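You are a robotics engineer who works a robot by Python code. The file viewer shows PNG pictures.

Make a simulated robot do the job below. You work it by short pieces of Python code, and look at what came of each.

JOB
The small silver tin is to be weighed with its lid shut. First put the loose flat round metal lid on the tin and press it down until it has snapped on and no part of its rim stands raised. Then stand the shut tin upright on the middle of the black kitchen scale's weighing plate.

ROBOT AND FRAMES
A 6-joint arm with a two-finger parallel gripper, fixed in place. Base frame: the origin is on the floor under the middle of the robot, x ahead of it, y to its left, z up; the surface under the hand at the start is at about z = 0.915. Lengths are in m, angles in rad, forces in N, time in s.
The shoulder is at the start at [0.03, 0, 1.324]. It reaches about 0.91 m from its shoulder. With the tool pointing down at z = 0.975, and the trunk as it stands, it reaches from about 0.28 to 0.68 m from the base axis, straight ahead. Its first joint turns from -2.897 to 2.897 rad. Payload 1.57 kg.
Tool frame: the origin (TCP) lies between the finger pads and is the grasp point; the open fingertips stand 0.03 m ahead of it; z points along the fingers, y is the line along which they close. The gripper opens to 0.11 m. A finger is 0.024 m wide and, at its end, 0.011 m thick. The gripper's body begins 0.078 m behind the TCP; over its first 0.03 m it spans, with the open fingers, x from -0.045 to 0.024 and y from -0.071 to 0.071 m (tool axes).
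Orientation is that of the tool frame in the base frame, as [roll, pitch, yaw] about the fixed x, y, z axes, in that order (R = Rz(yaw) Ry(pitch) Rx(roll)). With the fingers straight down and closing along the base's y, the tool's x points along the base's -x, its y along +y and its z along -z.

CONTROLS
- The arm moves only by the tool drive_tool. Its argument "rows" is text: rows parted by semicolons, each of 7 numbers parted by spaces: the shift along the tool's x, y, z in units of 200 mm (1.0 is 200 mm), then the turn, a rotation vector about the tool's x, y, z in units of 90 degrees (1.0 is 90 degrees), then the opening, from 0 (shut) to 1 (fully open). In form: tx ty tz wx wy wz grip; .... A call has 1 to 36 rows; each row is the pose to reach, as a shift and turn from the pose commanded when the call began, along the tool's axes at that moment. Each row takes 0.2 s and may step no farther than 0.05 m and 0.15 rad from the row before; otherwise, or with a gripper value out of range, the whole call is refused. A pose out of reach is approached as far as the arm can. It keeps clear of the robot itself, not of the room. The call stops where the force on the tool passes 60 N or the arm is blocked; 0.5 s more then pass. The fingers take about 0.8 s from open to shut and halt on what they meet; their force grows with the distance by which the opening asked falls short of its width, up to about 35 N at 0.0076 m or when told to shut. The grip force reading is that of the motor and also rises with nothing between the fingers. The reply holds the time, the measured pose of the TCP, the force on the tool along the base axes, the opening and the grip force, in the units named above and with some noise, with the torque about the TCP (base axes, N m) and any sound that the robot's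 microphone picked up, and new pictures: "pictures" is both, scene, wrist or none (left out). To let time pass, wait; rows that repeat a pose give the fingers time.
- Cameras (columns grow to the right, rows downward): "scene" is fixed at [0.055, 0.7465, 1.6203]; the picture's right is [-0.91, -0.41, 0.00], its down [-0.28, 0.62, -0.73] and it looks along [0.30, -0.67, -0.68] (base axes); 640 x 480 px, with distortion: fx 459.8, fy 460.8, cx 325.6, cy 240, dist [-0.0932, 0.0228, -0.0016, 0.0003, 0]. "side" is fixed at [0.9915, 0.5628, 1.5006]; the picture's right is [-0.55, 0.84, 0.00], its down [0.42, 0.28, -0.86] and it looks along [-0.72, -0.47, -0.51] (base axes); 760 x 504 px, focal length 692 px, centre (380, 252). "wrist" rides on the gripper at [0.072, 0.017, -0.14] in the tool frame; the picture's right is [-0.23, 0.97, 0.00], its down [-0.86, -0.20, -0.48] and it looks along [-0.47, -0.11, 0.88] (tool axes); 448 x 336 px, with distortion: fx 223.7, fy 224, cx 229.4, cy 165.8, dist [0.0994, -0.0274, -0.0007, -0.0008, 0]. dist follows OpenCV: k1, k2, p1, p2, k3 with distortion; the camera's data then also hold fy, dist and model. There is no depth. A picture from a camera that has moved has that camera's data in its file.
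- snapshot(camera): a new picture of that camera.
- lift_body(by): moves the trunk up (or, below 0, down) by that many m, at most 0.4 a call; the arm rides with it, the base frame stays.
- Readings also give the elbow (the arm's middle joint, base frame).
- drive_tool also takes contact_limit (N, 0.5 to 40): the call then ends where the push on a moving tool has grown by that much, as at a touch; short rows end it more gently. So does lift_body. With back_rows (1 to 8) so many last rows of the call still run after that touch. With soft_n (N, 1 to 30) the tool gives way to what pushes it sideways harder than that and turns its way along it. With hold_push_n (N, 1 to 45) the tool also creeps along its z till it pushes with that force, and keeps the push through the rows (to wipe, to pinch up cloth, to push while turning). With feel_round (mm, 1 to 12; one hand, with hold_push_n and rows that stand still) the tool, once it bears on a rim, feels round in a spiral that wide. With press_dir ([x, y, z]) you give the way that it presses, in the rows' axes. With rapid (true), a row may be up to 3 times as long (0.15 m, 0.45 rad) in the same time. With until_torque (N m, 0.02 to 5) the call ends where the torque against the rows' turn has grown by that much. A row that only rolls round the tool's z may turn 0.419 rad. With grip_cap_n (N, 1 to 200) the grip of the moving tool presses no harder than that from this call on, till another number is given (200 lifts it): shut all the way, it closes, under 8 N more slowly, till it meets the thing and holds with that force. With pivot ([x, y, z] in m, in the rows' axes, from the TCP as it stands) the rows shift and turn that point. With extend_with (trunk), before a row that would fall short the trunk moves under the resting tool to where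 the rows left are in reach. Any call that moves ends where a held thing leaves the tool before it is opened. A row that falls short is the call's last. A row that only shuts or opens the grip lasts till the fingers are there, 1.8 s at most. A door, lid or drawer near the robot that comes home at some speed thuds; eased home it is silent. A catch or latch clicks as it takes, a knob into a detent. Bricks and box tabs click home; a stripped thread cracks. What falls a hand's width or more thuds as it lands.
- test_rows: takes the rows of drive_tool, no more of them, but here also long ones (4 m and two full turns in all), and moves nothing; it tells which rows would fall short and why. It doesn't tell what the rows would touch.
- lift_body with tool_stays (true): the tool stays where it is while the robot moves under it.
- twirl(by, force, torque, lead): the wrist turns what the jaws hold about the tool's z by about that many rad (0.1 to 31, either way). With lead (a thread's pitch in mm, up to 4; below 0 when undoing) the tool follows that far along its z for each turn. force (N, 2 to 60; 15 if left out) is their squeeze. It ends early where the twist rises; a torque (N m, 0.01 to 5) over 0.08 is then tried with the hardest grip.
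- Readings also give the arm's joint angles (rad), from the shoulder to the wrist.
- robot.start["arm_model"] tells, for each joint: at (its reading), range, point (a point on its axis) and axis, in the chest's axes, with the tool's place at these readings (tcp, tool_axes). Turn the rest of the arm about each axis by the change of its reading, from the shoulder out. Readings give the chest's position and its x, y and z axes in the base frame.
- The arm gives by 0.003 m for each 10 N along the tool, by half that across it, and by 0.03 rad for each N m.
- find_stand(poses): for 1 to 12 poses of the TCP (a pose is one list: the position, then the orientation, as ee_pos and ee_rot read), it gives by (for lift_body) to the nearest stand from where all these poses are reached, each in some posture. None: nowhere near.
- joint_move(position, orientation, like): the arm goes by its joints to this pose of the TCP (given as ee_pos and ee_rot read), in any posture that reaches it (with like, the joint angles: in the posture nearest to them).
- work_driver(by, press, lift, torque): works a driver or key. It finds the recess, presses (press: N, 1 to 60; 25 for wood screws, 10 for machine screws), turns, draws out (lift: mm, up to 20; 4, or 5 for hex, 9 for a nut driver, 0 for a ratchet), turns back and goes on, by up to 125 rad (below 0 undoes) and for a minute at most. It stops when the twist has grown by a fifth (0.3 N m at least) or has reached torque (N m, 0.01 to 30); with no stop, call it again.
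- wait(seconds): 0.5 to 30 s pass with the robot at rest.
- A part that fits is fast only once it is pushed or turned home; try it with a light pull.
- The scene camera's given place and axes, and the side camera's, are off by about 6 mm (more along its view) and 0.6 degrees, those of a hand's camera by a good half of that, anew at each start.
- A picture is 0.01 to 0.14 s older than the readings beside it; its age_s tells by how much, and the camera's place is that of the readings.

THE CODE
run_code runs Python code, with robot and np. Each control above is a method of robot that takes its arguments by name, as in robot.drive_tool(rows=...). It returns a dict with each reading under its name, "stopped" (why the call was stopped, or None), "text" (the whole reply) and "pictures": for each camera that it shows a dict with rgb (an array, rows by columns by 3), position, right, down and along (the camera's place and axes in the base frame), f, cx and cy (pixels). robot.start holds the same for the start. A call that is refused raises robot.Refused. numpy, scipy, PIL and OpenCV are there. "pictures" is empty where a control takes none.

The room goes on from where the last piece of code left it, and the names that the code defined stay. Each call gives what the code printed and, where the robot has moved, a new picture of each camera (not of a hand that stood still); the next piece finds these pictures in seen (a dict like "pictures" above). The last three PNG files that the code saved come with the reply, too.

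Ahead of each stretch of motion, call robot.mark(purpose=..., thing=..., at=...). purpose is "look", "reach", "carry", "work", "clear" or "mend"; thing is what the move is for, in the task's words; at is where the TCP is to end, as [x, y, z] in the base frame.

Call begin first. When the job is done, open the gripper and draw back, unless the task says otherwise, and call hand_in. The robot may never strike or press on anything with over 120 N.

Request:
begin()

```text
The code runs in /workdir/runs/start0.
time: 0.0
ee_pos: [0.5334, -0.0984, 1.2334]
ee_rot: [-3.141, -0.002, 3.141]
contact_force: [0.1, -0.7, 0.0]
torque: [-0.01, 0.0, -0.02]
width: 0.1097
grasp_force: 0.0
joint angles: [0.195, 0.571, 0.0, 1.492, -0.353, 1.269, -0.548]
elbow: [0.2403, -0.0425, 1.5908]
trunk travel left (down, up): [-0.317, 0.273]
chest position: [0.0003, -0.0003, 1.3256]
chest axes: [[1.0, 0.0004, 0.0], [-0.0004, 1.0, 0.0], [0.0, 0.0, 1.0]]
at 0 s; pictures: scene, wrist, side
```

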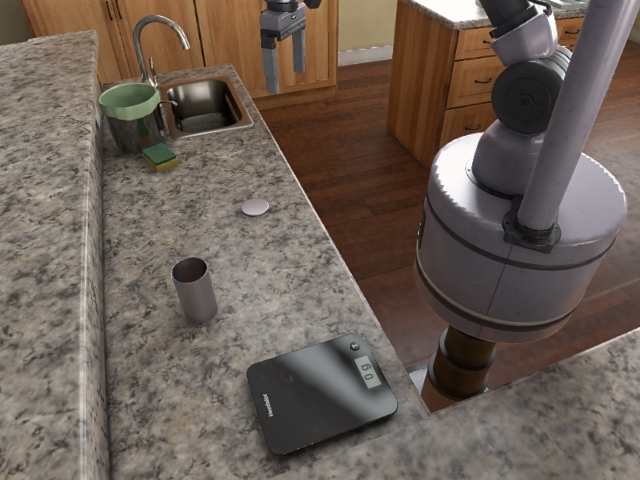

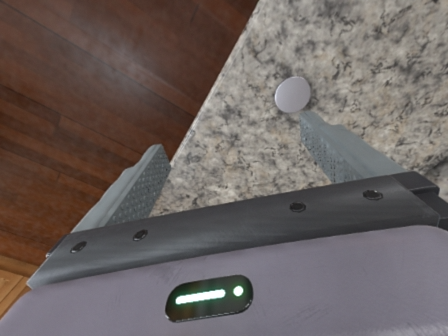

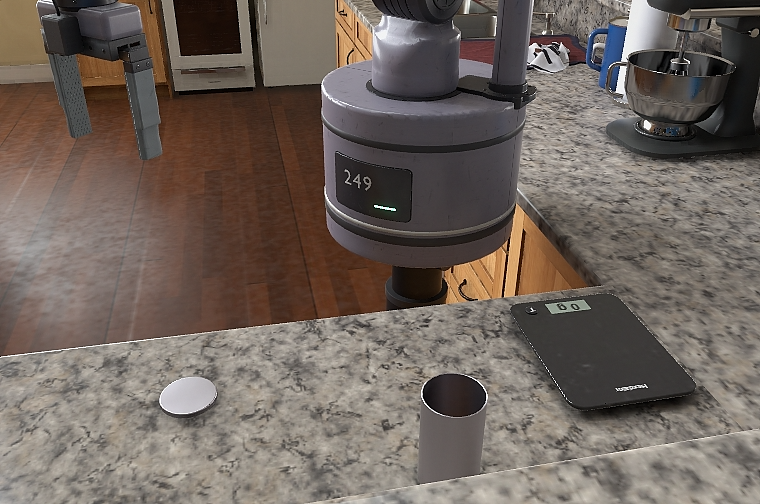

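```python
import numpy as np, cv2
from PIL import Image
S=robot.start
print({k:(v if k not in('pictures',) else None) for k,v in S.items()})
P=S['pictures']
for k,p in P.items():
    print(k,{a:b for a,b in p.items() if a!='rgb'})
def crop(p,box,s,name):
    im=Image.fromarray(np.asarray(p['rgb']).astype(np.uint8)).crop(box)
    im=im.resize((im.width*s,im.height*s),Image.BICUBIC); im.save(name)
crop(P['scene'],(150,180,310,340),6,'a.png')
crop(P['side'],(140,350,240,440),8,'b.png')
crop(P['side'],(400,350,520,500),7,'c.png')
```

```text
{'stopped': None, 'text': 'time: 0.0\nee_pos: [0.5334, -0.0984, 1.2334]\nee_rot: [-3.141, -0.002, 3.141]\ncontact_force: [0.1, -0.7, 0.0]\ntorque: [-0.01, 0.0, -0.02]\nwidth: 0.1097\ngrasp_force: 0.0\njoint angles: [0.195, 0.571, 0.0, 1.492, -0.353, 1.269, -0.548]\nelbow: [0.2403, -0.0425, 1.5908]\ntrunk travel left (down, up): [-0.317, 0.273]\nchest position: [0.0003, -0.0003, 1.3256]\nchest axes: [[1.0, 0.0004, 0.0], [-0.0004, 1.0, 0.0], [0.0, 0.0, 1.0]]', 'time': 0.0, 'ee_pos': [0.5334, -0.0984, 1.2334], 'ee_rot': [-3.141, -0.002, 3.141], 'contact_force': [0.1, -0.7, 0.0], 'torque': [-0.01, 0.0, -0.02], 'width': 0.1097, 'grasp_force': 0.0, 'joint angles': [0.195, 0.571, 0.0, 1.492, -0.353, 1.269, -0.548], 'elbow': [0.2403, -0.0425, 1.5908], 'trunk travel left (down, up)': [-0.317, 0.273], 'chest position': [0.0003, -0.0003, 1.3256], 'chest axes': [[1.0, 0.0004, 0.0], [-0.0004, 1.0, 0.0], [0.0, 0.0, 1.0]], 'pictures': None, 'arm_model': {'at': [0.19495, 0.5709, 0.0, 1.49208, -0.35273, 1.26955, -0.54821], 'range': [[-2.86234, 2.86234], [-1.46608, 2.05949], [0.0, 0.0], [0.03491, 2.56563], [-2.86234, 2.86234], [-2.86234, 2.86234], [-3.00197, 3.00197]], 'point': [[0.03, 0.0, -0.1619], [0.03, 0.0, 0.0], [0.0846, -0.0108, 0.0866], [0.2421,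 -0.0419, 0.269], [0.3467, -0.0625, 0.2533], [0.5329, -0.0993, 0.1515], [0.5329, -0.0993, 0.0815]], 'axis': [[0.0, 0.0, -1.0], [0.1937, 0.9811, 0.0], [0.0, 0.0, 0.0], [0.1937, 0.9811, 0.0], [0.8646, -0.1707, -0.4726], [0.4511, 0.7392, -0.5], [0.0, 0.0001, -1.0]], 'slides': [False, False, False, False, False, False, False], 'tcp': [0.5329, -0.0993, -0.0915], 'tool_axes': [[-1.0, -0.0002, 0.0], [-0.0002, 1.0, 0.0001], [0.0, 0.0001, -1.0]]}}
scene {'position': array([0.055 , 0.7465, 1.6203]), 'right': array([-0.9103, -0.4139,  0.    ]), 'down': array([-0.2821,  0.6204, -0.7318]), 'along': array([ 0.3029, -0.6661, -0.6815]), 'f': 459.8, 'cx': 325.6, 'cy': 240.0, 'fy': 460.8, 'dist': array([-0.0932,  0.0228, -0.0016,  0.0003,  0.    ]), 'model': 'radial', 'age_s': 0.118}
wrist {'position': array([ 0.4619, -0.0818,  1.3716]), 'right': array([2.266e-01, 9.740e-01, 6.000e-04]), 'down': array([ 0.8556, -0.1995,  0.4776]), 'along': array([ 0.4654, -0.1077, -0.8786]), 'f': 223.7, 'cx': 229.4, 'cy': 165.8, 'fy': 224.0, 'dist': array([ 0.0994, -0.0274, -0.0007, -0.0008,  0.    ]), 'model': 'radial', 'age_s': 0.138}
side {'position': array([0.9915, 0.5628, 1.5006]), 'right': array([-0.546 ,  0.8378,  0.    ]), 'down': array([ 0.4242,  0.2764, -0.8624]), 'along': array([-0.7225, -0.4708, -0.5063]), 'f': 692.4, 'cx': 380.0, 'cy': 252.0, 'age_s': 0.133}
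at 0 s; pictures: a.png, b.png, c.png
```

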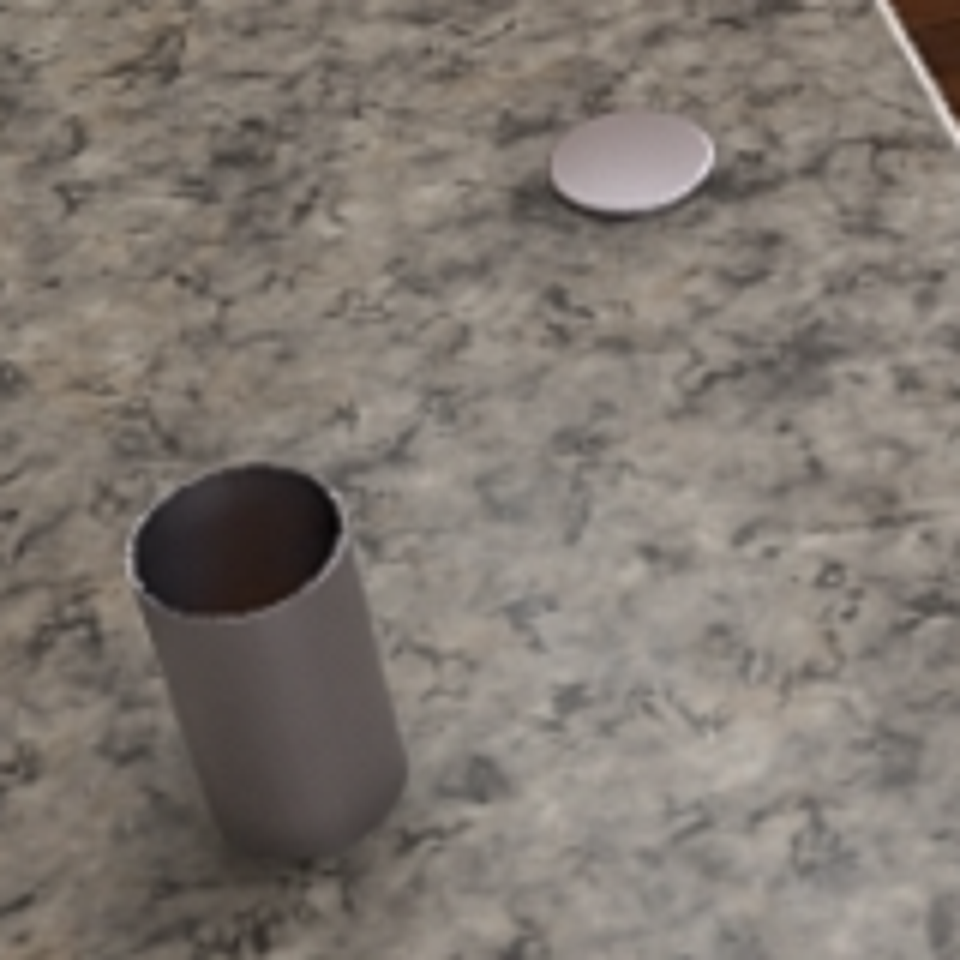

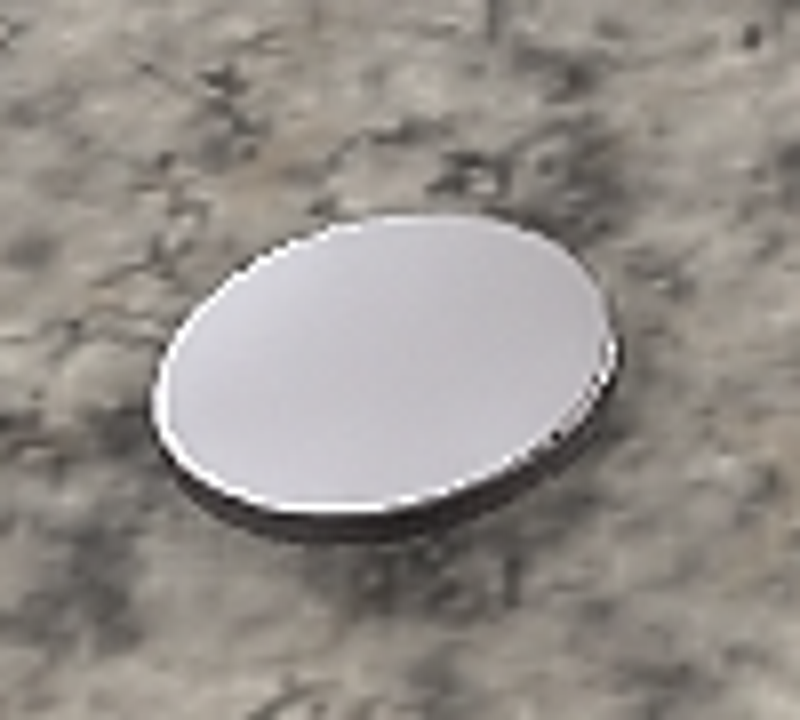

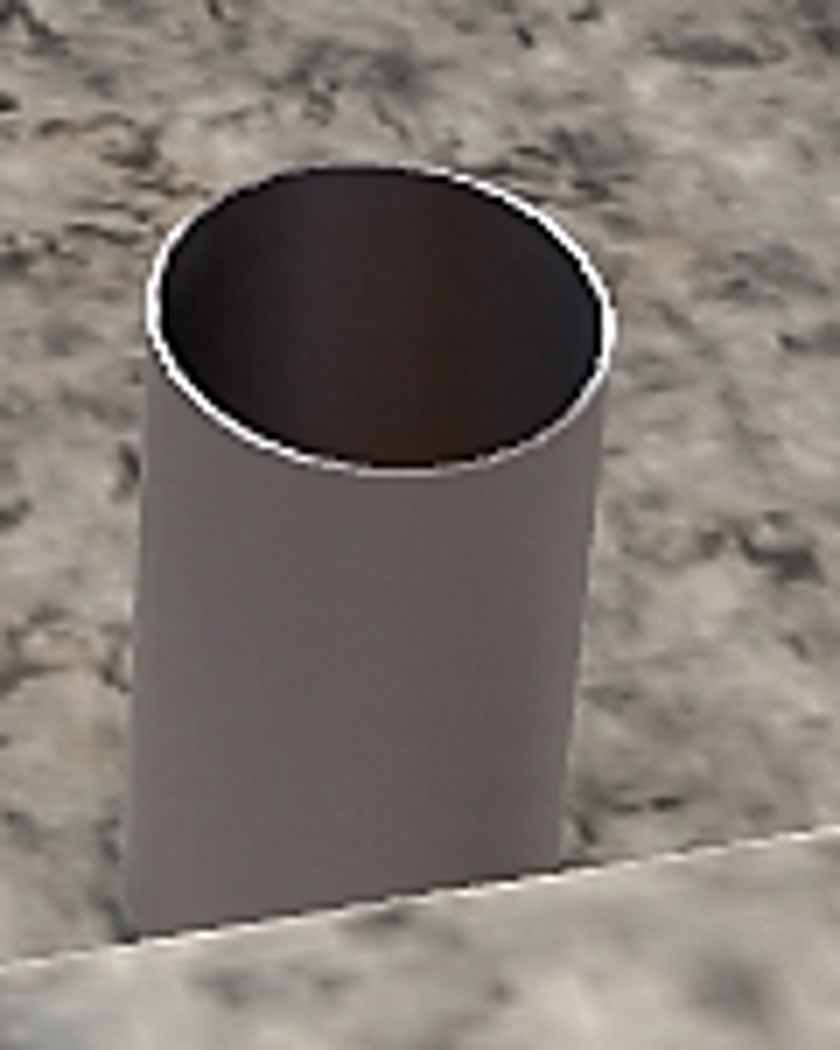

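```python
from scipy.spatial.transform import Rotation as Rot
from scipy.optimize import least_squares
from scipy.ndimage import map_coordinates, gaussian_filter
def KD(p):
    K=np.array([[p['f'],0,p['cx']],[0,p.get('fy',p['f']),p['cy']],[0,0,1.]])
    return K,np.array(p.get('dist',np.zeros(5)),float)
def RC(p):
    M=np.array([p['right'],p['down'],p['along']],float)
    u,s,v=np.linalg.svd(M); return u@v
def proj(p,X):
    X=np.atleast_2d(X).astype(float); K,D=KD(p)
    Y=(X-p['position'])@RC(p).T
    return cv2.projectPoints(Y,np.zeros(3),np.zeros(3),K,D)[0][:,0]
def ray(p,uv):
    K,D=KD(p)
    n=cv2.undistortPointsIter(np.atleast_2d(uv).astype(float)[:,None],K,D,None,None,(3,50,1e-10))[:,0]
    d=np.c_[n,np.ones(len(n))]@RC(p)
    return d/np.linalg.norm(d,axis=1,keepdims=True)
def onz(p,uv,z):
    d=ray(p,uv); return p['position']+d*((z-p['position'][2])/d[:,2])[:,None]
def tri(obs):
    A=np.zeros((3,3));b=np.zeros(3)
    for p,uv in obs:
        d=ray(p,uv)[0];M=np.eye(3)-np.outer(d,d);A+=M;b+=M@p['position']
    X=np.linalg.solve(A,b)
    return X,[ (proj(p,X)[0]-uv).round(1) for p,uv in obs]
sc,sd,wr=P['scene'],P['side'],P['wrist']
lid_sc=(150+632/6-.5,180+162/6-.5); lid_sd=(140+385/8-.5,350+364/8-.5); lid_wr=(292.5,94.5)
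print(tri([(sc,lid_sc),(sd,lid_sd)]),tri([(sc,lid_sc),(sd,lid_sd),(wr,lid_wr)]))
for p,u in [(sc,lid_sc),(sd,lid_sd),(wr,lid_wr)]: print(onz(p,u,0.922))
tin_sc=(150+237/6-.5,180+541/6-.5); tin_sd=(400+381/7-.5,350+318/7-.5)
print(tri([(sc,tin_sc),(sd,tin_sd)]))
crop(P['scene'],(235,320,410,465),6,'a.png')
crop(P['side'],(500,280,710,420),5,'b.png')
crop(P['wrist'],(250,60,340,140),10,'c.png')
```

```text
(array([0.57874959, 0.01283784, 0.91331869]), [array([ 0.5, -1.3]), array([1.6, 2.3])]) (array([0.57821761, 0.01598239, 0.91558454]), [array([-0.1, -1.3]), array([3.5, 1.7]), array([-1.1,  0.7])])
[[0.57067177 0.02680981 0.922     ]]
[[0.58299501 0.01622526 0.922     ]]
[[0.57582325 0.01666579 0.922     ]]
(array([0.50985405, 0.337331  , 1.02525682]), [array([-0. ,  0.1]), array([-0.1, -0.1])])
at 0 s; pictures: a.png, b.png, c.png
```

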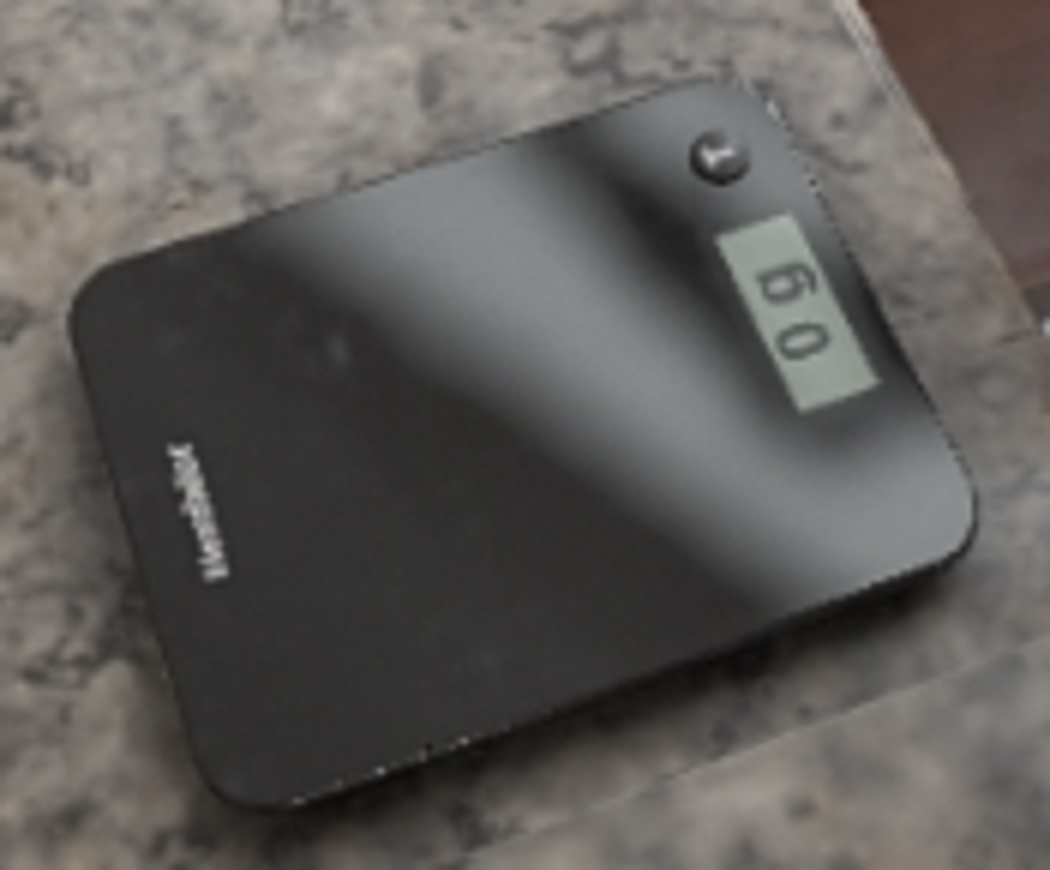

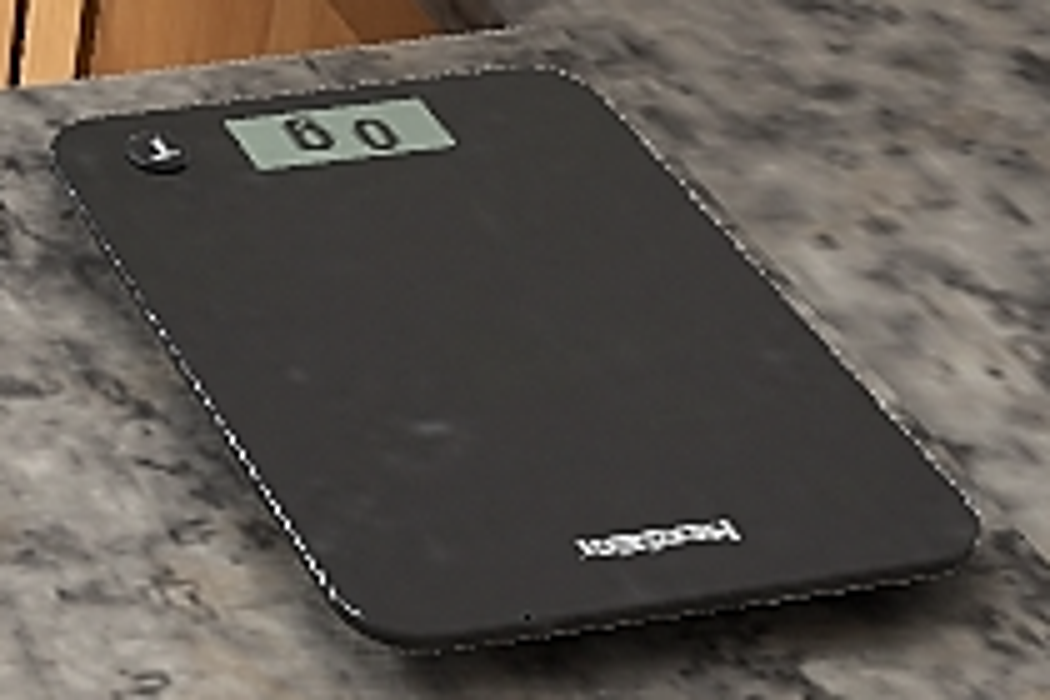

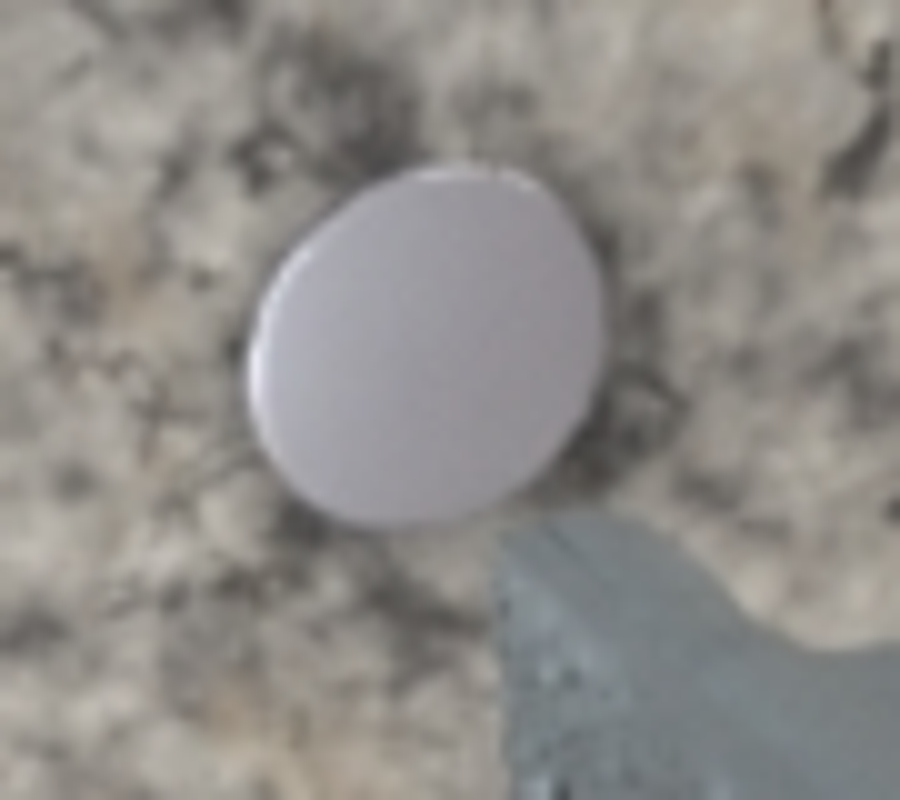

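```python
def avg(cam,n=5):
    ps=[]
    for i in range(n):
        r=robot.snapshot(camera=cam); ps.append(r['pictures'][cam])
    q=dict(ps[-1]); q['rgb']=np.mean([np.asarray(p['rgb'],float) for p in ps],0)
    for k in ('position','right','down','along'): q[k]=np.mean([p[k] for p in ps],0)
    return q
r=robot.snapshot(camera='wrist'); print(r['text'], r.keys())
sc0,sd0,wr0=avg('scene'),avg('side'),avg('wrist')
def ortho(p,x0,x1,y0,y1,z,res=0.001):
    xs=np.arange(x0,x1,res);ys=np.arange(y0,y1,res)
    Xg,Yg=np.meshgrid(xs,ys,indexing='ij')
    X=np.c_[Xg.ravel(),Yg.ravel(),np.full(Xg.size,z)]
    uv=proj(p,X).reshape(Xg.shape+(2,)).astype(np.float32)
    Y=(X-p['position'])@RC(p).T
    bad=((Y[:,2]<=0)|(np.hypot(Y[:,0],Y[:,1])/np.abs(Y[:,2])>1.3)).reshape(Xg.shape)
    uv[bad]=-100
    return cv2.remap(np.asarray(p['rgb'],np.float32),uv[...,0],uv[...,1],cv2.INTER_CUBIC)
def save(a,n): Image.fromarray(np.clip(a,0,255).astype(np.uint8)).save(n)
for p,n in [(sc0,'a.png'),(sd0,'b.png'),(wr0,'c.png')]:
    save(ortho(p,0.1,0.9,-0.3,0.7,0.915),n)
```

```text
taken dict_keys(['stopped', 'text', 'taken', 'pictures'])
at 0 s; pictures: a.png, b.png, c.png
```

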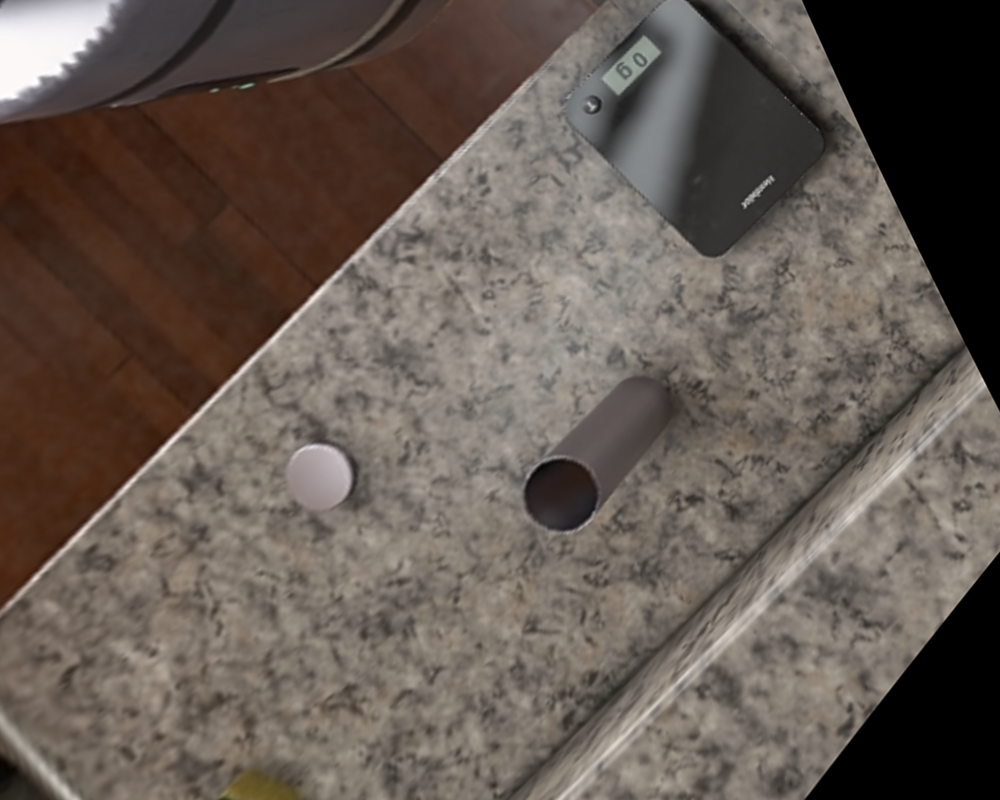

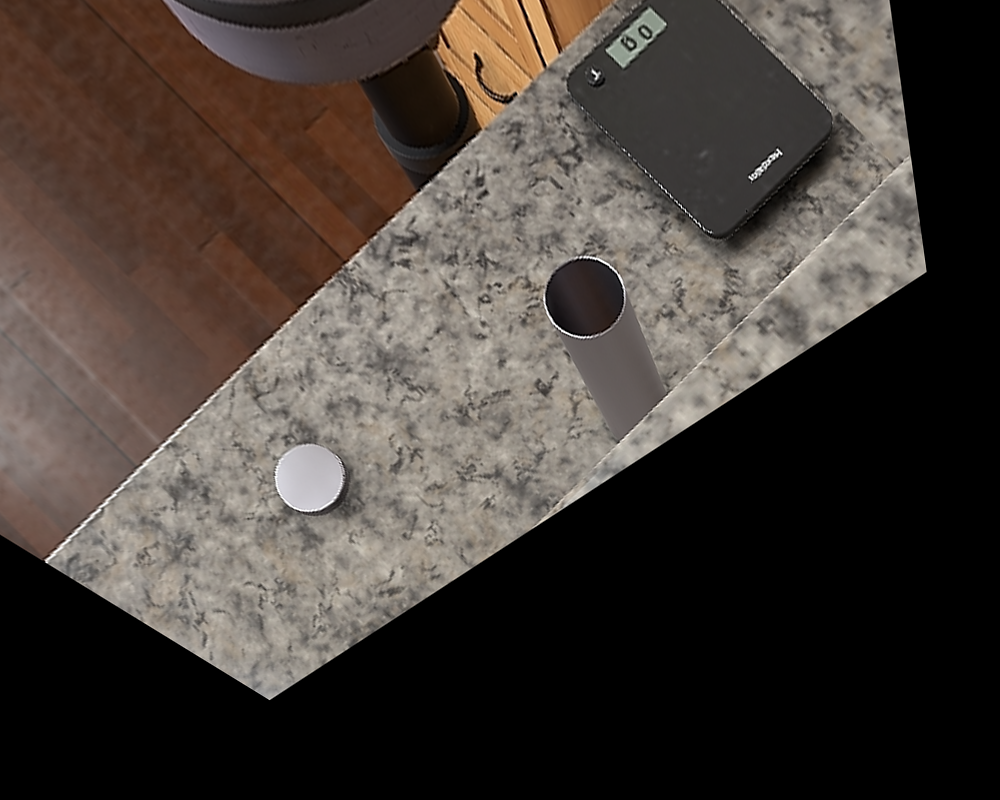

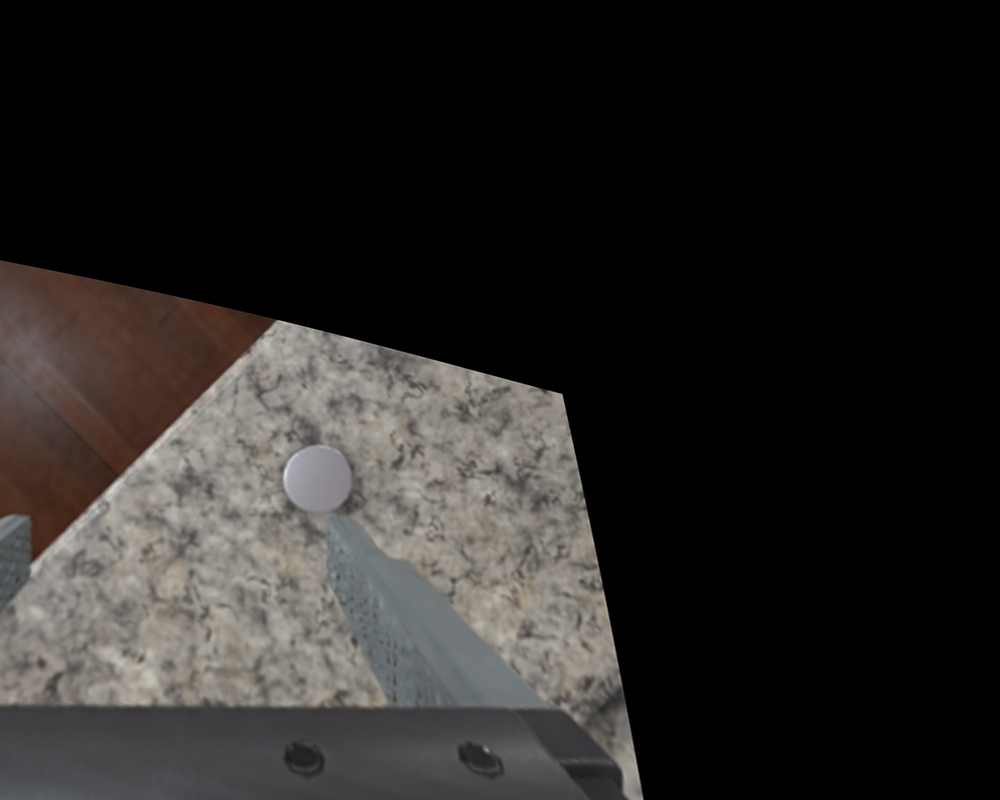

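```python
def corr(p,d):
    # d: 3 shift in camera axes, 3 rotvec in camera axes
    R=RC(p); q=dict(p); q['position']=p['position']+d[:3]@R
    R2=Rot.from_rotvec(d[3:6]).as_matrix().T@R
    q['right'],q['down'],q['along']=R2; return q
def matches(pa,pb,qa=None,qb=None,box=(0.1,0.9,-0.3,0.7),z=0.915,res=0.001,hw=24,sr=22,step=24,thr=0.72):
    qa=qa or pa; qb=qb or pb
    A=ortho(qa,*box,z,res);B=ortho(qb,*box,z,res)
    def prep(I):
        g=I.mean(2); ok=(g>5)
        sat=(I.max(2)-I.min(2))/(I.max(2)+1); ok&=gaussian_filter(sat,3)<0.3
        h=gaussian_filter(g,1.5)-gaussian_filter(g,8)
        return h.astype(np.float32),ok
    a,oa=prep(A);b,ob=prep(B);out=[]
    for i in range(hw+sr,a.shape[0]-hw-sr,step):
        for j in range(hw+sr,a.shape[1]-hw-sr,step):
            if not(oa[i-hw:i+hw+1,j-hw:j+hw+1].all() and ob[i-hw-5:i+hw+6,j-hw-5:j+hw+6].all()):continue
            t=a[i-hw:i+hw+1,j-hw:j+hw+1]
            if t.std()<3: continue
            m=cv2.matchTemplate(b[i-hw-sr:i+hw+sr+1,j-hw-sr:j+hw+sr+1],t,cv2.TM_CCOEFF_NORMED)
            k,l=np.unravel_index(m.argmax(),m.shape)
            if m[k,l]<thr or min(k,l)==0 or max(k,l)==2*sr: continue
            dk=0.5*(m[k-1,l]-m[k+1,l])/(m[k-1,l]-2*m[k,l]+m[k+1,l]);dl=0.5*(m[k,l-1]-m[k,l+1])/(m[k,l-1]-2*m[k,l]+m[k,l+1])
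            Xa=np.array([box[0]+i*res,box[2]+j*res,z]);Xb=Xa+np.array([k-sr+dk,l-sr+dl,0])*res
            out.append(np.r_[proj(qa,Xa)[0],proj(qb,Xb)[0],Xa[:2],(Xb-Xa)[:2],m[k,l]])
    return np.array(out)
def filt(m):
    if len(m)==0: return m
    x,y=m[:,4],m[:,5]
    s=(x+y)
    ok=(np.hypot(x-.578,y-.016)>0.07)&(np.hypot(x-.51,y-.337)>0.07)&(np.hypot(x-.22,y-.40)>0.16)&(s>0.46)&(s<1.06)
    return m[ok]
cams={'sc':sc0,'sd':sd0,'w0':wr0}
M={}
for a,b in [('sc','sd'),('sc','w0'),('sd','w0')]:
    M[a,b]=filt(matches(cams[a],cams[b])); print(a,b,len(M[a,b]),np.median(M[a,b][:,6:8],0),M[a,b][:,6:8].std(0))
crop(sc0,(245,0,325,100),9,'a.png')
crop(sd0,(30,20,190,170),6,'b.png')
crop(wr0,(0,90,448,290),3,'c.png')
T=np.array(S['ee_pos'])
for p in (sc0,sd0,wr0):
    print(proj(p,[T+[0,s*0.06,-0.03] for s in(-1,1)]))
```

```text
sc sd 156 [ 0.00589847 -0.0066141 ] [0.00232646 0.00458108]
sc w0 155 [ 0.00480309 -0.00895421] [0.00113628 0.00306018]
sd w0 92 [-0.00386939  0.00246379] [0.00078246 0.00157138]
[[298.79560546  67.26022061]
 [272.73933269  88.1061028 ]]
[[ 81.35126372 136.14654507]
 [150.33527487 157.62590574]]
[[159.55997149 161.14187658]
 [304.33527161 130.0061296 ]]
at 0 s; pictures: a.png, b.png, c.png
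```

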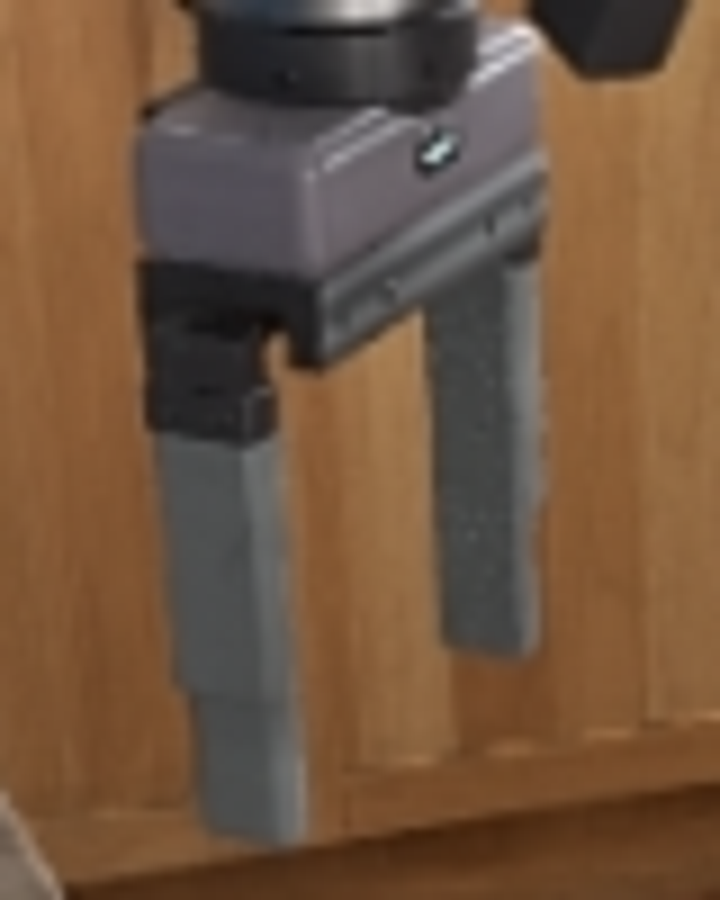

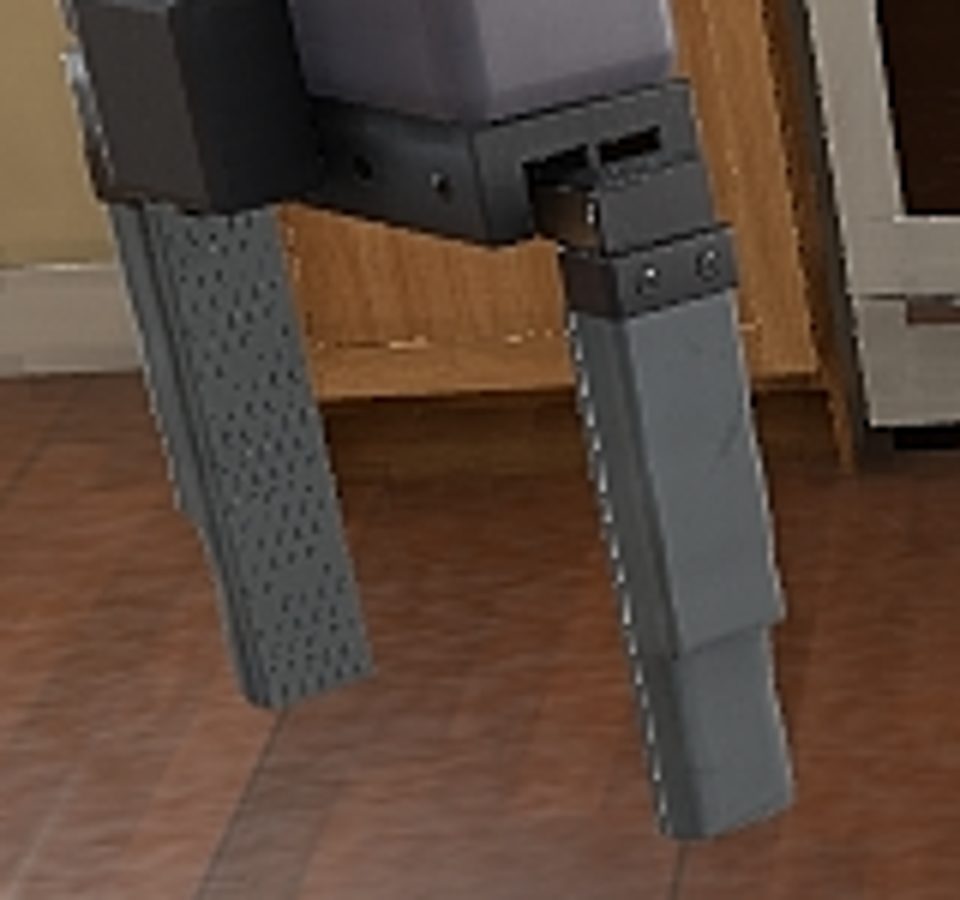

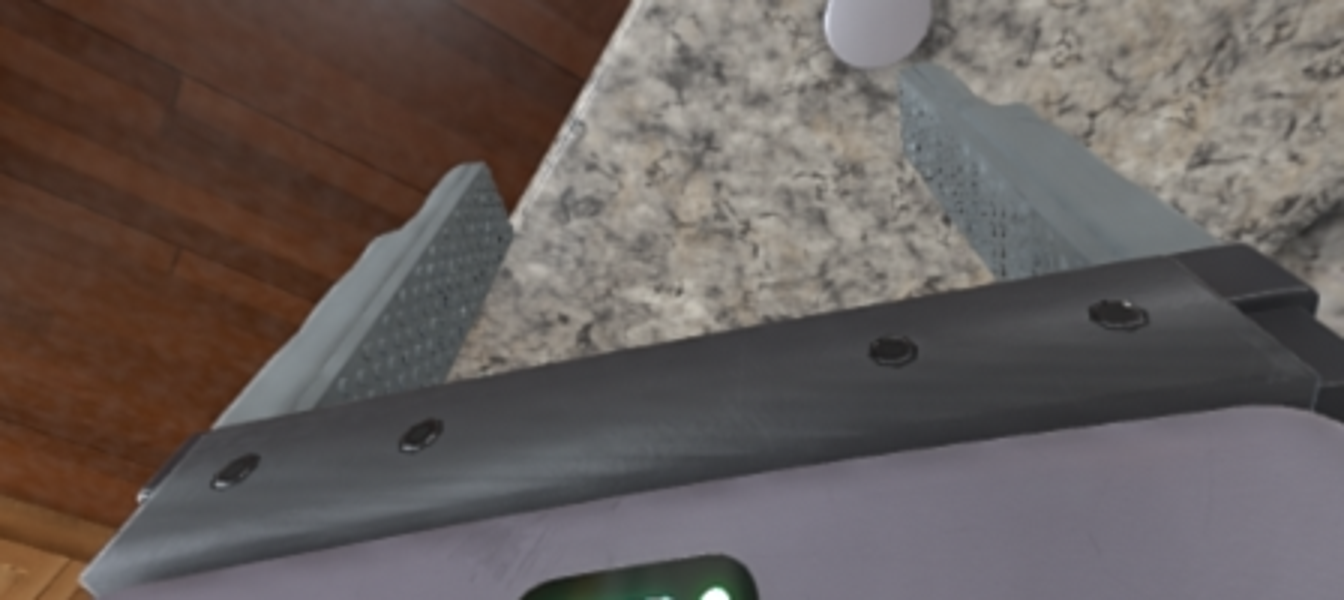

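```python
def pose(r): return np.array(r['ee_pos']),Rot.from_euler('xyz',r['ee_rot']).as_matrix()
T0,R0=pose(S)
def px(box,s,u,v): return np.array([box[0]+u/s-.5,box[1]+v/s-.5])
F=[]
def addF(cam,T,R,tp,uv,sig=1.0): F.append((cam,T+R@np.array(tp),uv,sig))
for tp,u in [((-.012,-.055,.03),(270,708)),((.012,-.055,.03),(376,673)),((-.012,.066,.03),(697,840)),((.012,.066,.03),(797,803))]: addF('sd',T0,R0,tp,px((30,20),6,*u))
for tp,u in [((-.012,.066,.03),(206,836)),((.012,.066,.03),(290,847)),((-.012,-.055,.03),(443,648)),((.012,-.055,.03),(523,660))]: addF('sc',T0,R0,tp,px((245,0),9,*u))
for tp,u in [((.012,-.055,.03),(484,163)),((-.012,-.055,.03),(514,232)),((.012,.055,.03),(899,70)),((-.012,.055,.03),(903,150))]: addF('w0',T0,R0,tp,px((0,90),3,*u),1.5)
def camset(x):
    return {k:corr(p,x[0:6] if k.startswith('sc') else x[6:12] if k.startswith('sd') else x[12:18]) for k,p in cams.items()}
ZP=(0.915,0.002)
def resid(x,split=False):
    C=camset(x);z=x[18];r=[]
    for (a,b),m in M.items():
        if len(m)==0: continue
        r.append(((onz(C[a],m[:,0:2],z)-onz(C[b],m[:,2:4],z))[:,:2]/0.001).ravel())
    r.append(np.concatenate([(proj(C[c],X)[0]-uv)/s for c,X,uv,s in F]))
    pr=np.r_[[.004,.004,.008,.007,.007,.007]*2,[.002,.002,.003,.004,.004,.004]]
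    r.append(x[:18]/pr); r.append([(z-ZP[0])/ZP[1]])
    return r if split else np.concatenate(r)
x0=np.r_[np.zeros(18),0.915]
sol=least_squares(resid,x0,loss='soft_l1',x_scale=0.01); xc=sol.x
np.set_printoptions(precision=4,suppress=True,linewidth=150)
print(xc[:18].reshape(3,6),xc[18]); print([round(float(np.sqrt(np.mean(np.square(a)))),2) for a in resid(xc,True)]); print(resid(xc,True)[-3])
C=camset(xc)
print(tri([(C['sc'],lid_sc),(C['sd'],lid_sd),(C['w0'],px((250,60),10,428,346))]))
print(tri([(C['sc'],tin_sc),(C['sd'],tin_sd)]))
def circ(c,r,n=120):
    t=np.linspace(0,2*np.pi,n,endpoint=False); return np.array(c)+r*np.c_[np.cos(t),np.sin(t),0*t]
def overlay(p,curves,box,s,name):
    im=Image.fromarray(np.clip(np.asarray(p['rgb']),0,255).astype(np.uint8)).crop(box)
    a=np.array(im.resize((im.width*s,im.height*s),Image.BICUBIC))
    cols=[(255,0,0),(0,255,0),(0,160,255),(255,255,0),(255,0,255),(0,255,255)]
    for i,X in enumerate(curves):
        for u,v in (proj(p,X)-box[:2]+.5)*s: cv2.circle(a,(int(round(u)),int(round(v))),1,cols[i%6],-1)
    save(a,name)
lidpts={'sd':[px((140,350),8,*u) for u in [(152,400),(175,333),(240,268),(330,226),(430,213),(530,230),(590,275),(618,340),(590,410),(520,462),(430,503),(340,514),(250,504),(180,462)]],
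 'sc':[px((150,180),6,*u) for u in [(550,170),(575,133),(640,112),(695,122),(715,155),(690,193),(625,213),(570,200)]],
 'w0':[px((250,60),10,*u) for u in [(248,370),(275,275),(350,205),(455,163),(540,183),(595,255),(605,330),(570,435),(490,505),(390,530),(310,503),(265,440)]]}
tinpts={'sd':[px((400,350),7,*u) for u in [(146,300),(175,228),(250,180),(360,161),(470,176),(560,225),(606,285),(616,335),(585,405),(510,458),(400,477),(290,460),(200,408),(158,350)]],
 'sc':[px((150,180),6,*u) for u in [(126,560),(150,510),(200,474),(260,461),(320,477),(348,520),(330,568),(280,606),(215,622),(155,606)]]}
def fitc(pts,C,x0):
    def f(x): return np.concatenate([np.linalg.norm(onz(C[k],np.array(v),x[2])[:,:2]-x[:2],axis=1)-x[3] for k,v in pts.items()])*1000
    s=least_squares(f,x0,x_scale=.01); return s.x,s.fun.std()
L,e=fitc(lidpts,C,[.578,.016,.922,.033]);print('lid',L,e)
Tn,e=fitc(tinpts,C,[.51,.337,1.025,.033]);print('tin',Tn,e)
overlay(C['sd'],[circ(L[:3],L[3]),circ([L[0],L[1],xc[18]],L[3])],(140,350,240,440),9,'a.png')
overlay(C['sc'],[circ(L[:3],L[3],40),circ(Tn[:3],Tn[3],40),circ([Tn[0],Tn[1],xc[18]],Tn[3],40)],(150,180,310,340),6,'b.png')
```

```text
[[-0.001   0.0031 -0.0035  0.0091  0.0009  0.0008]
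 [-0.003   0.0017  0.0086  0.0019  0.0005 -0.004 ]
 [-0.0006  0.003  -0.     -0.0018 -0.0011 -0.0038]] 0.9155664656264745
[0.17, 0.19, 0.11, 0.49, 0.68, 0.28]
[ 0.2307 -0.0148  0.1438 -0.3252 -0.16    0.686   0.4578 -0.2673 -0.721  -0.4631 -0.0823  0.2675 -0.4786 -0.408   0.015  -0.0788  0.0073 -0.7763
  0.2825  0.7062 -0.8855 -0.2386 -0.3078  1.2562]
(array([0.5793, 0.0142, 0.9196]), [array([-0.,  0.]), array([ 0.8, -0.2]), array([-0.3,  0.5])])
(array([0.5123, 0.335 , 1.0283]), [array([-0.1,  0.1]), array([-0.1, -0.2])])
lid [0.5795 0.0139 0.9203 0.0338] 0.736959924906669
tin [0.5121 0.3348 1.029  0.0329] 0.3426112050933932
at 0 s; pictures: a.png, b.png
```

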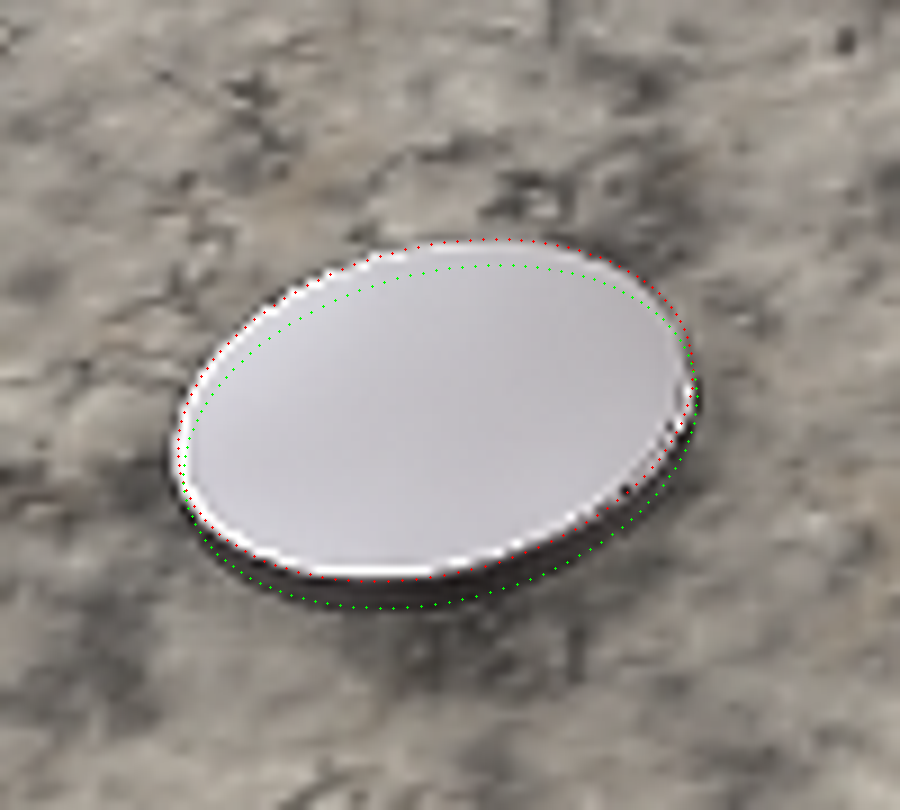

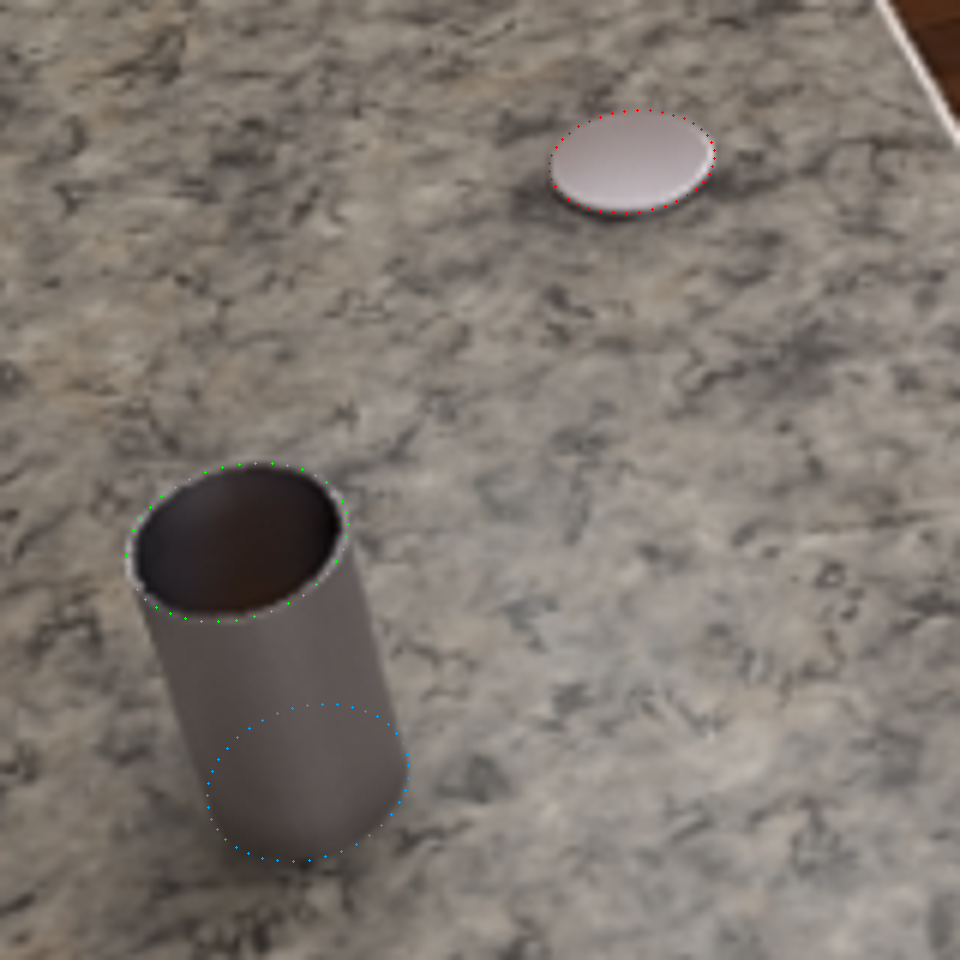

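```python
Rdown=np.diag([-1.,1,-1])
def Rz(a): return Rot.from_euler('z',a).as_matrix()
def rowstr(Tc,Rc,poses):
    out=[]
    for T,R,g in poses:
        d=Rc.T@(np.array(T)-Tc)/0.2; w=Rot.from_matrix(Rc.T@R).as_rotvec()/(np.pi/2)
        out.append(' '.join('%.5f'%v for v in np.r_[d,w,g]))
    return '; '.join(out)
print(robot.test_rows(rows=rowstr(T0,R0,[([.5795,.014,.945],Rdown,.8),([.5795,.014,1.1],Rdown,.8),([.512,.335,1.12],Rdown,.8),([.512,.335,1.0],Rdown,.8),([.512,.335,1.1],Rdown,.8),([.22,.40,1.1],Rdown,.8),([.22,.40,1.02],Rdown,.8)]))['text'])
print(np.array([robot.snapshot(camera='wrist')['pictures']['wrist']['position'] for i in range(4)]))
# scale: display corners and logo
for a,b in [((716,235),(258,172)),((791,213),(223,120)),((881,385),(419,98)),((802,413),(456,147)),((198,512),(659,540))]:
    print(tri([(C['sc'],px((235,320),6,*a)),(C['sd'],px((500,280),5,*b))]))
# bar top edge
for p,uv in [(C['sd'],[(400,488),(520,468),(750,431)]),(C['sc'],[(97,40),(96,250),(100,470)])]:
    for z in (1.05,1.07,1.1): print(z,onz(p,np.array(uv),z)[:,:2].sum(1))
```

```text
every row is in reach
[[ 0.4619 -0.0818  1.3716]
 [ 0.4619 -0.0818  1.3716]
 [ 0.4619 -0.0818  1.3716]
 [ 0.4619 -0.0818  1.3716]]
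(array([0.1936, 0.325 , 0.9334]), [array([-0.1,  0.3]), array([-0.3, -0.3])])
(array([0.1763, 0.3085, 0.9339]), [array([ 0.1, -0.2]), array([0.2, 0.2])])
(array([0.1335, 0.3509, 0.9335]), [array([ 0., -0.]), array([0., 0.])])
(array([0.1506, 0.3676, 0.9327]), [array([-0.,  0.]), array([-0., -0.])])
(array([0.2871, 0.4629, 0.934 ]), [array([ 0., -0.]), array([0.1, 0. ])])
1.05 [1.0167 1.0165 1.0181]
1.07 [1.0404 1.0402 1.0417]
1.1 [1.076  1.0758 1.0772]
1.05 [1.0803 1.0666 1.0681]
1.07 [1.0707 1.0574 1.0589]
1.1 [1.0562 1.0437 1.0451]
at 0 s; pictures: scene, wrist, side
```

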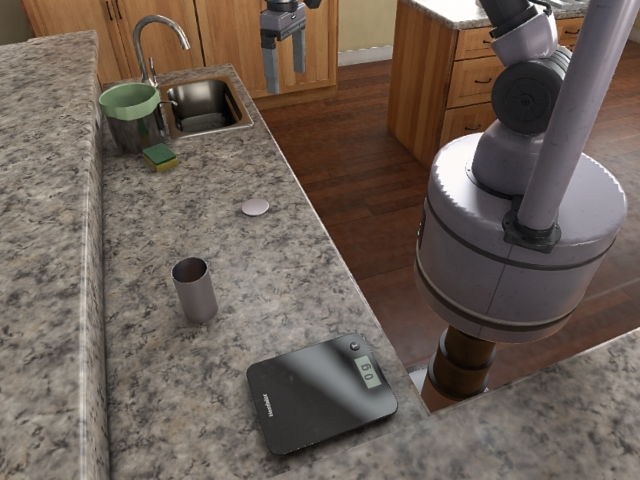

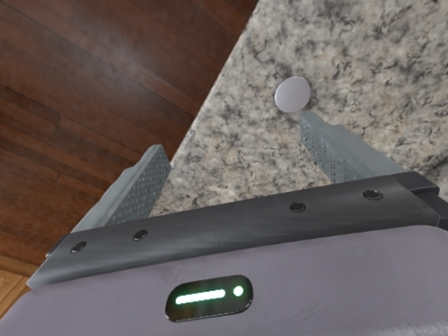

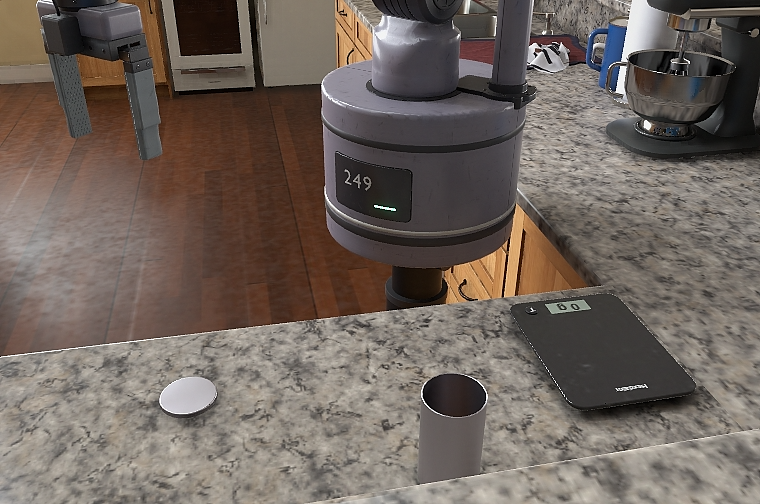

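```python
from scipy.interpolate import BSpline
Tc=np.array([0.5333,-0.0988,1.2337]);Rc=Rdown.copy();gc=1.0
def bez(pts,n,ease=True):
    pts=np.array(pts,float);k=min(3,len(pts)-1)
    kn=np.r_[np.zeros(k),np.linspace(0,1,len(pts)-k+1),np.ones(k)]
    c=BSpline(kn,pts,k)(np.linspace(0,1,400))
    s=np.r_[0,np.cumsum(np.linalg.norm(np.diff(c,axis=0),axis=1))]
    t=np.arange(1,n+1)/n; e=(0.5-0.5*np.cos(np.pi*t)) if ease else t
    return np.c_[[np.interp(e*s[-1],s,c[:,i]) for i in range(3)]].T,e
LOG=[]
def go(pts,n,g=None,R=None,ease=True,**kw):
    global Tc,Rc,gc
    g=gc if g is None else g; R=Rc if R is None else R
    X,e=bez([Tc]+list(pts),n,ease)
    rv=Rot.from_matrix(Rc.T@R).as_rotvec()
    poses=[(x,Rc@Rot.from_rotvec(rv*f).as_matrix(),gc+(g-gc)*f) for x,f in zip(X,e)]
    r=robot.drive_tool(rows=rowstr(Tc,Rc,poses),**kw)
    Tc=np.array(pts[-1],float);Rc=R;gc=g
    if r['stopped']: Tc=np.array(r['ee_pos'])
    LOG.append(r);print(r['text']);print('stopped',r['stopped'],'cmd',Tc);return r
tgt=[0.5794,0.0141,0.970]
robot.mark(purpose='reach',thing='flat round metal lid',at=[0.5794,0.0141,0.946])
r=go([[0.5794,0.0141,1.08],tgt],12,g=0.8)
r1=r
cams['w1']=avg('wrist',3);cams['sc1']=avg('scene',3);cams['sd1']=avg('side',3)
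C=camset(xc)
def fingers(T,R,w):
    out=[]
    for s in(-1,1):
        c=np.array([[-.012,s*w/2,.03],[.012,s*w/2,.03],[.012,s*(w/2+.011),.03],[-.012,s*(w/2+.011),.03],[-.012,s*w/2,.03]])
        out+= [np.linspace(c[i],c[i+1],8) for i in range(4)]
    return T+np.concatenate(out)@R.T
T1,R1=pose(r1)
overlay(C['w1'],[circ(L[:3],L[3]),fingers(T1,R1,r['width'])],(140,50,330,210),5,'a.png')
overlay(C['sd1'],[circ(L[:3],L[3]),fingers(T1,R1,r['width'])],(120,330,250,440),8,'b.png')
overlay(C['sc1'],[circ(L[:3],L[3],40),fingers(T1,R1,r['width'])],(220,160,300,230),12,'c.png')
```

```text
time: 2.9
ee_pos: [0.5791, 0.0122, 0.9694]
ee_rot: [3.141, -0.003, 3.14]
contact_force: [0.0, 0.0, -1.0]
torque: [0.0, 0.01, 0.02]
width: 0.0878
grasp_force: 0.0
joint angles: [-0.021, 1.122, 0.0, 1.353, -0.197, 0.777, -0.182]
elbow: [0.3542, 0.0079, 1.4398]
joints allow a turn about the tool's z of: [3.142, -2.793]
trunk travel left (down, up): [-0.317, 0.273]
chest position: [0.0003, -0.0003, 1.3256]
chest axes: [[1.0, 0.0, 0.0], [0.0, 1.0, 0.0], [0.0, 0.0, 1.0]]
stopped None cmd [0.5794 0.0141 0.97  ]
at 3 s; pictures: scene, wrist, side, a.png, b.png, c.png
```

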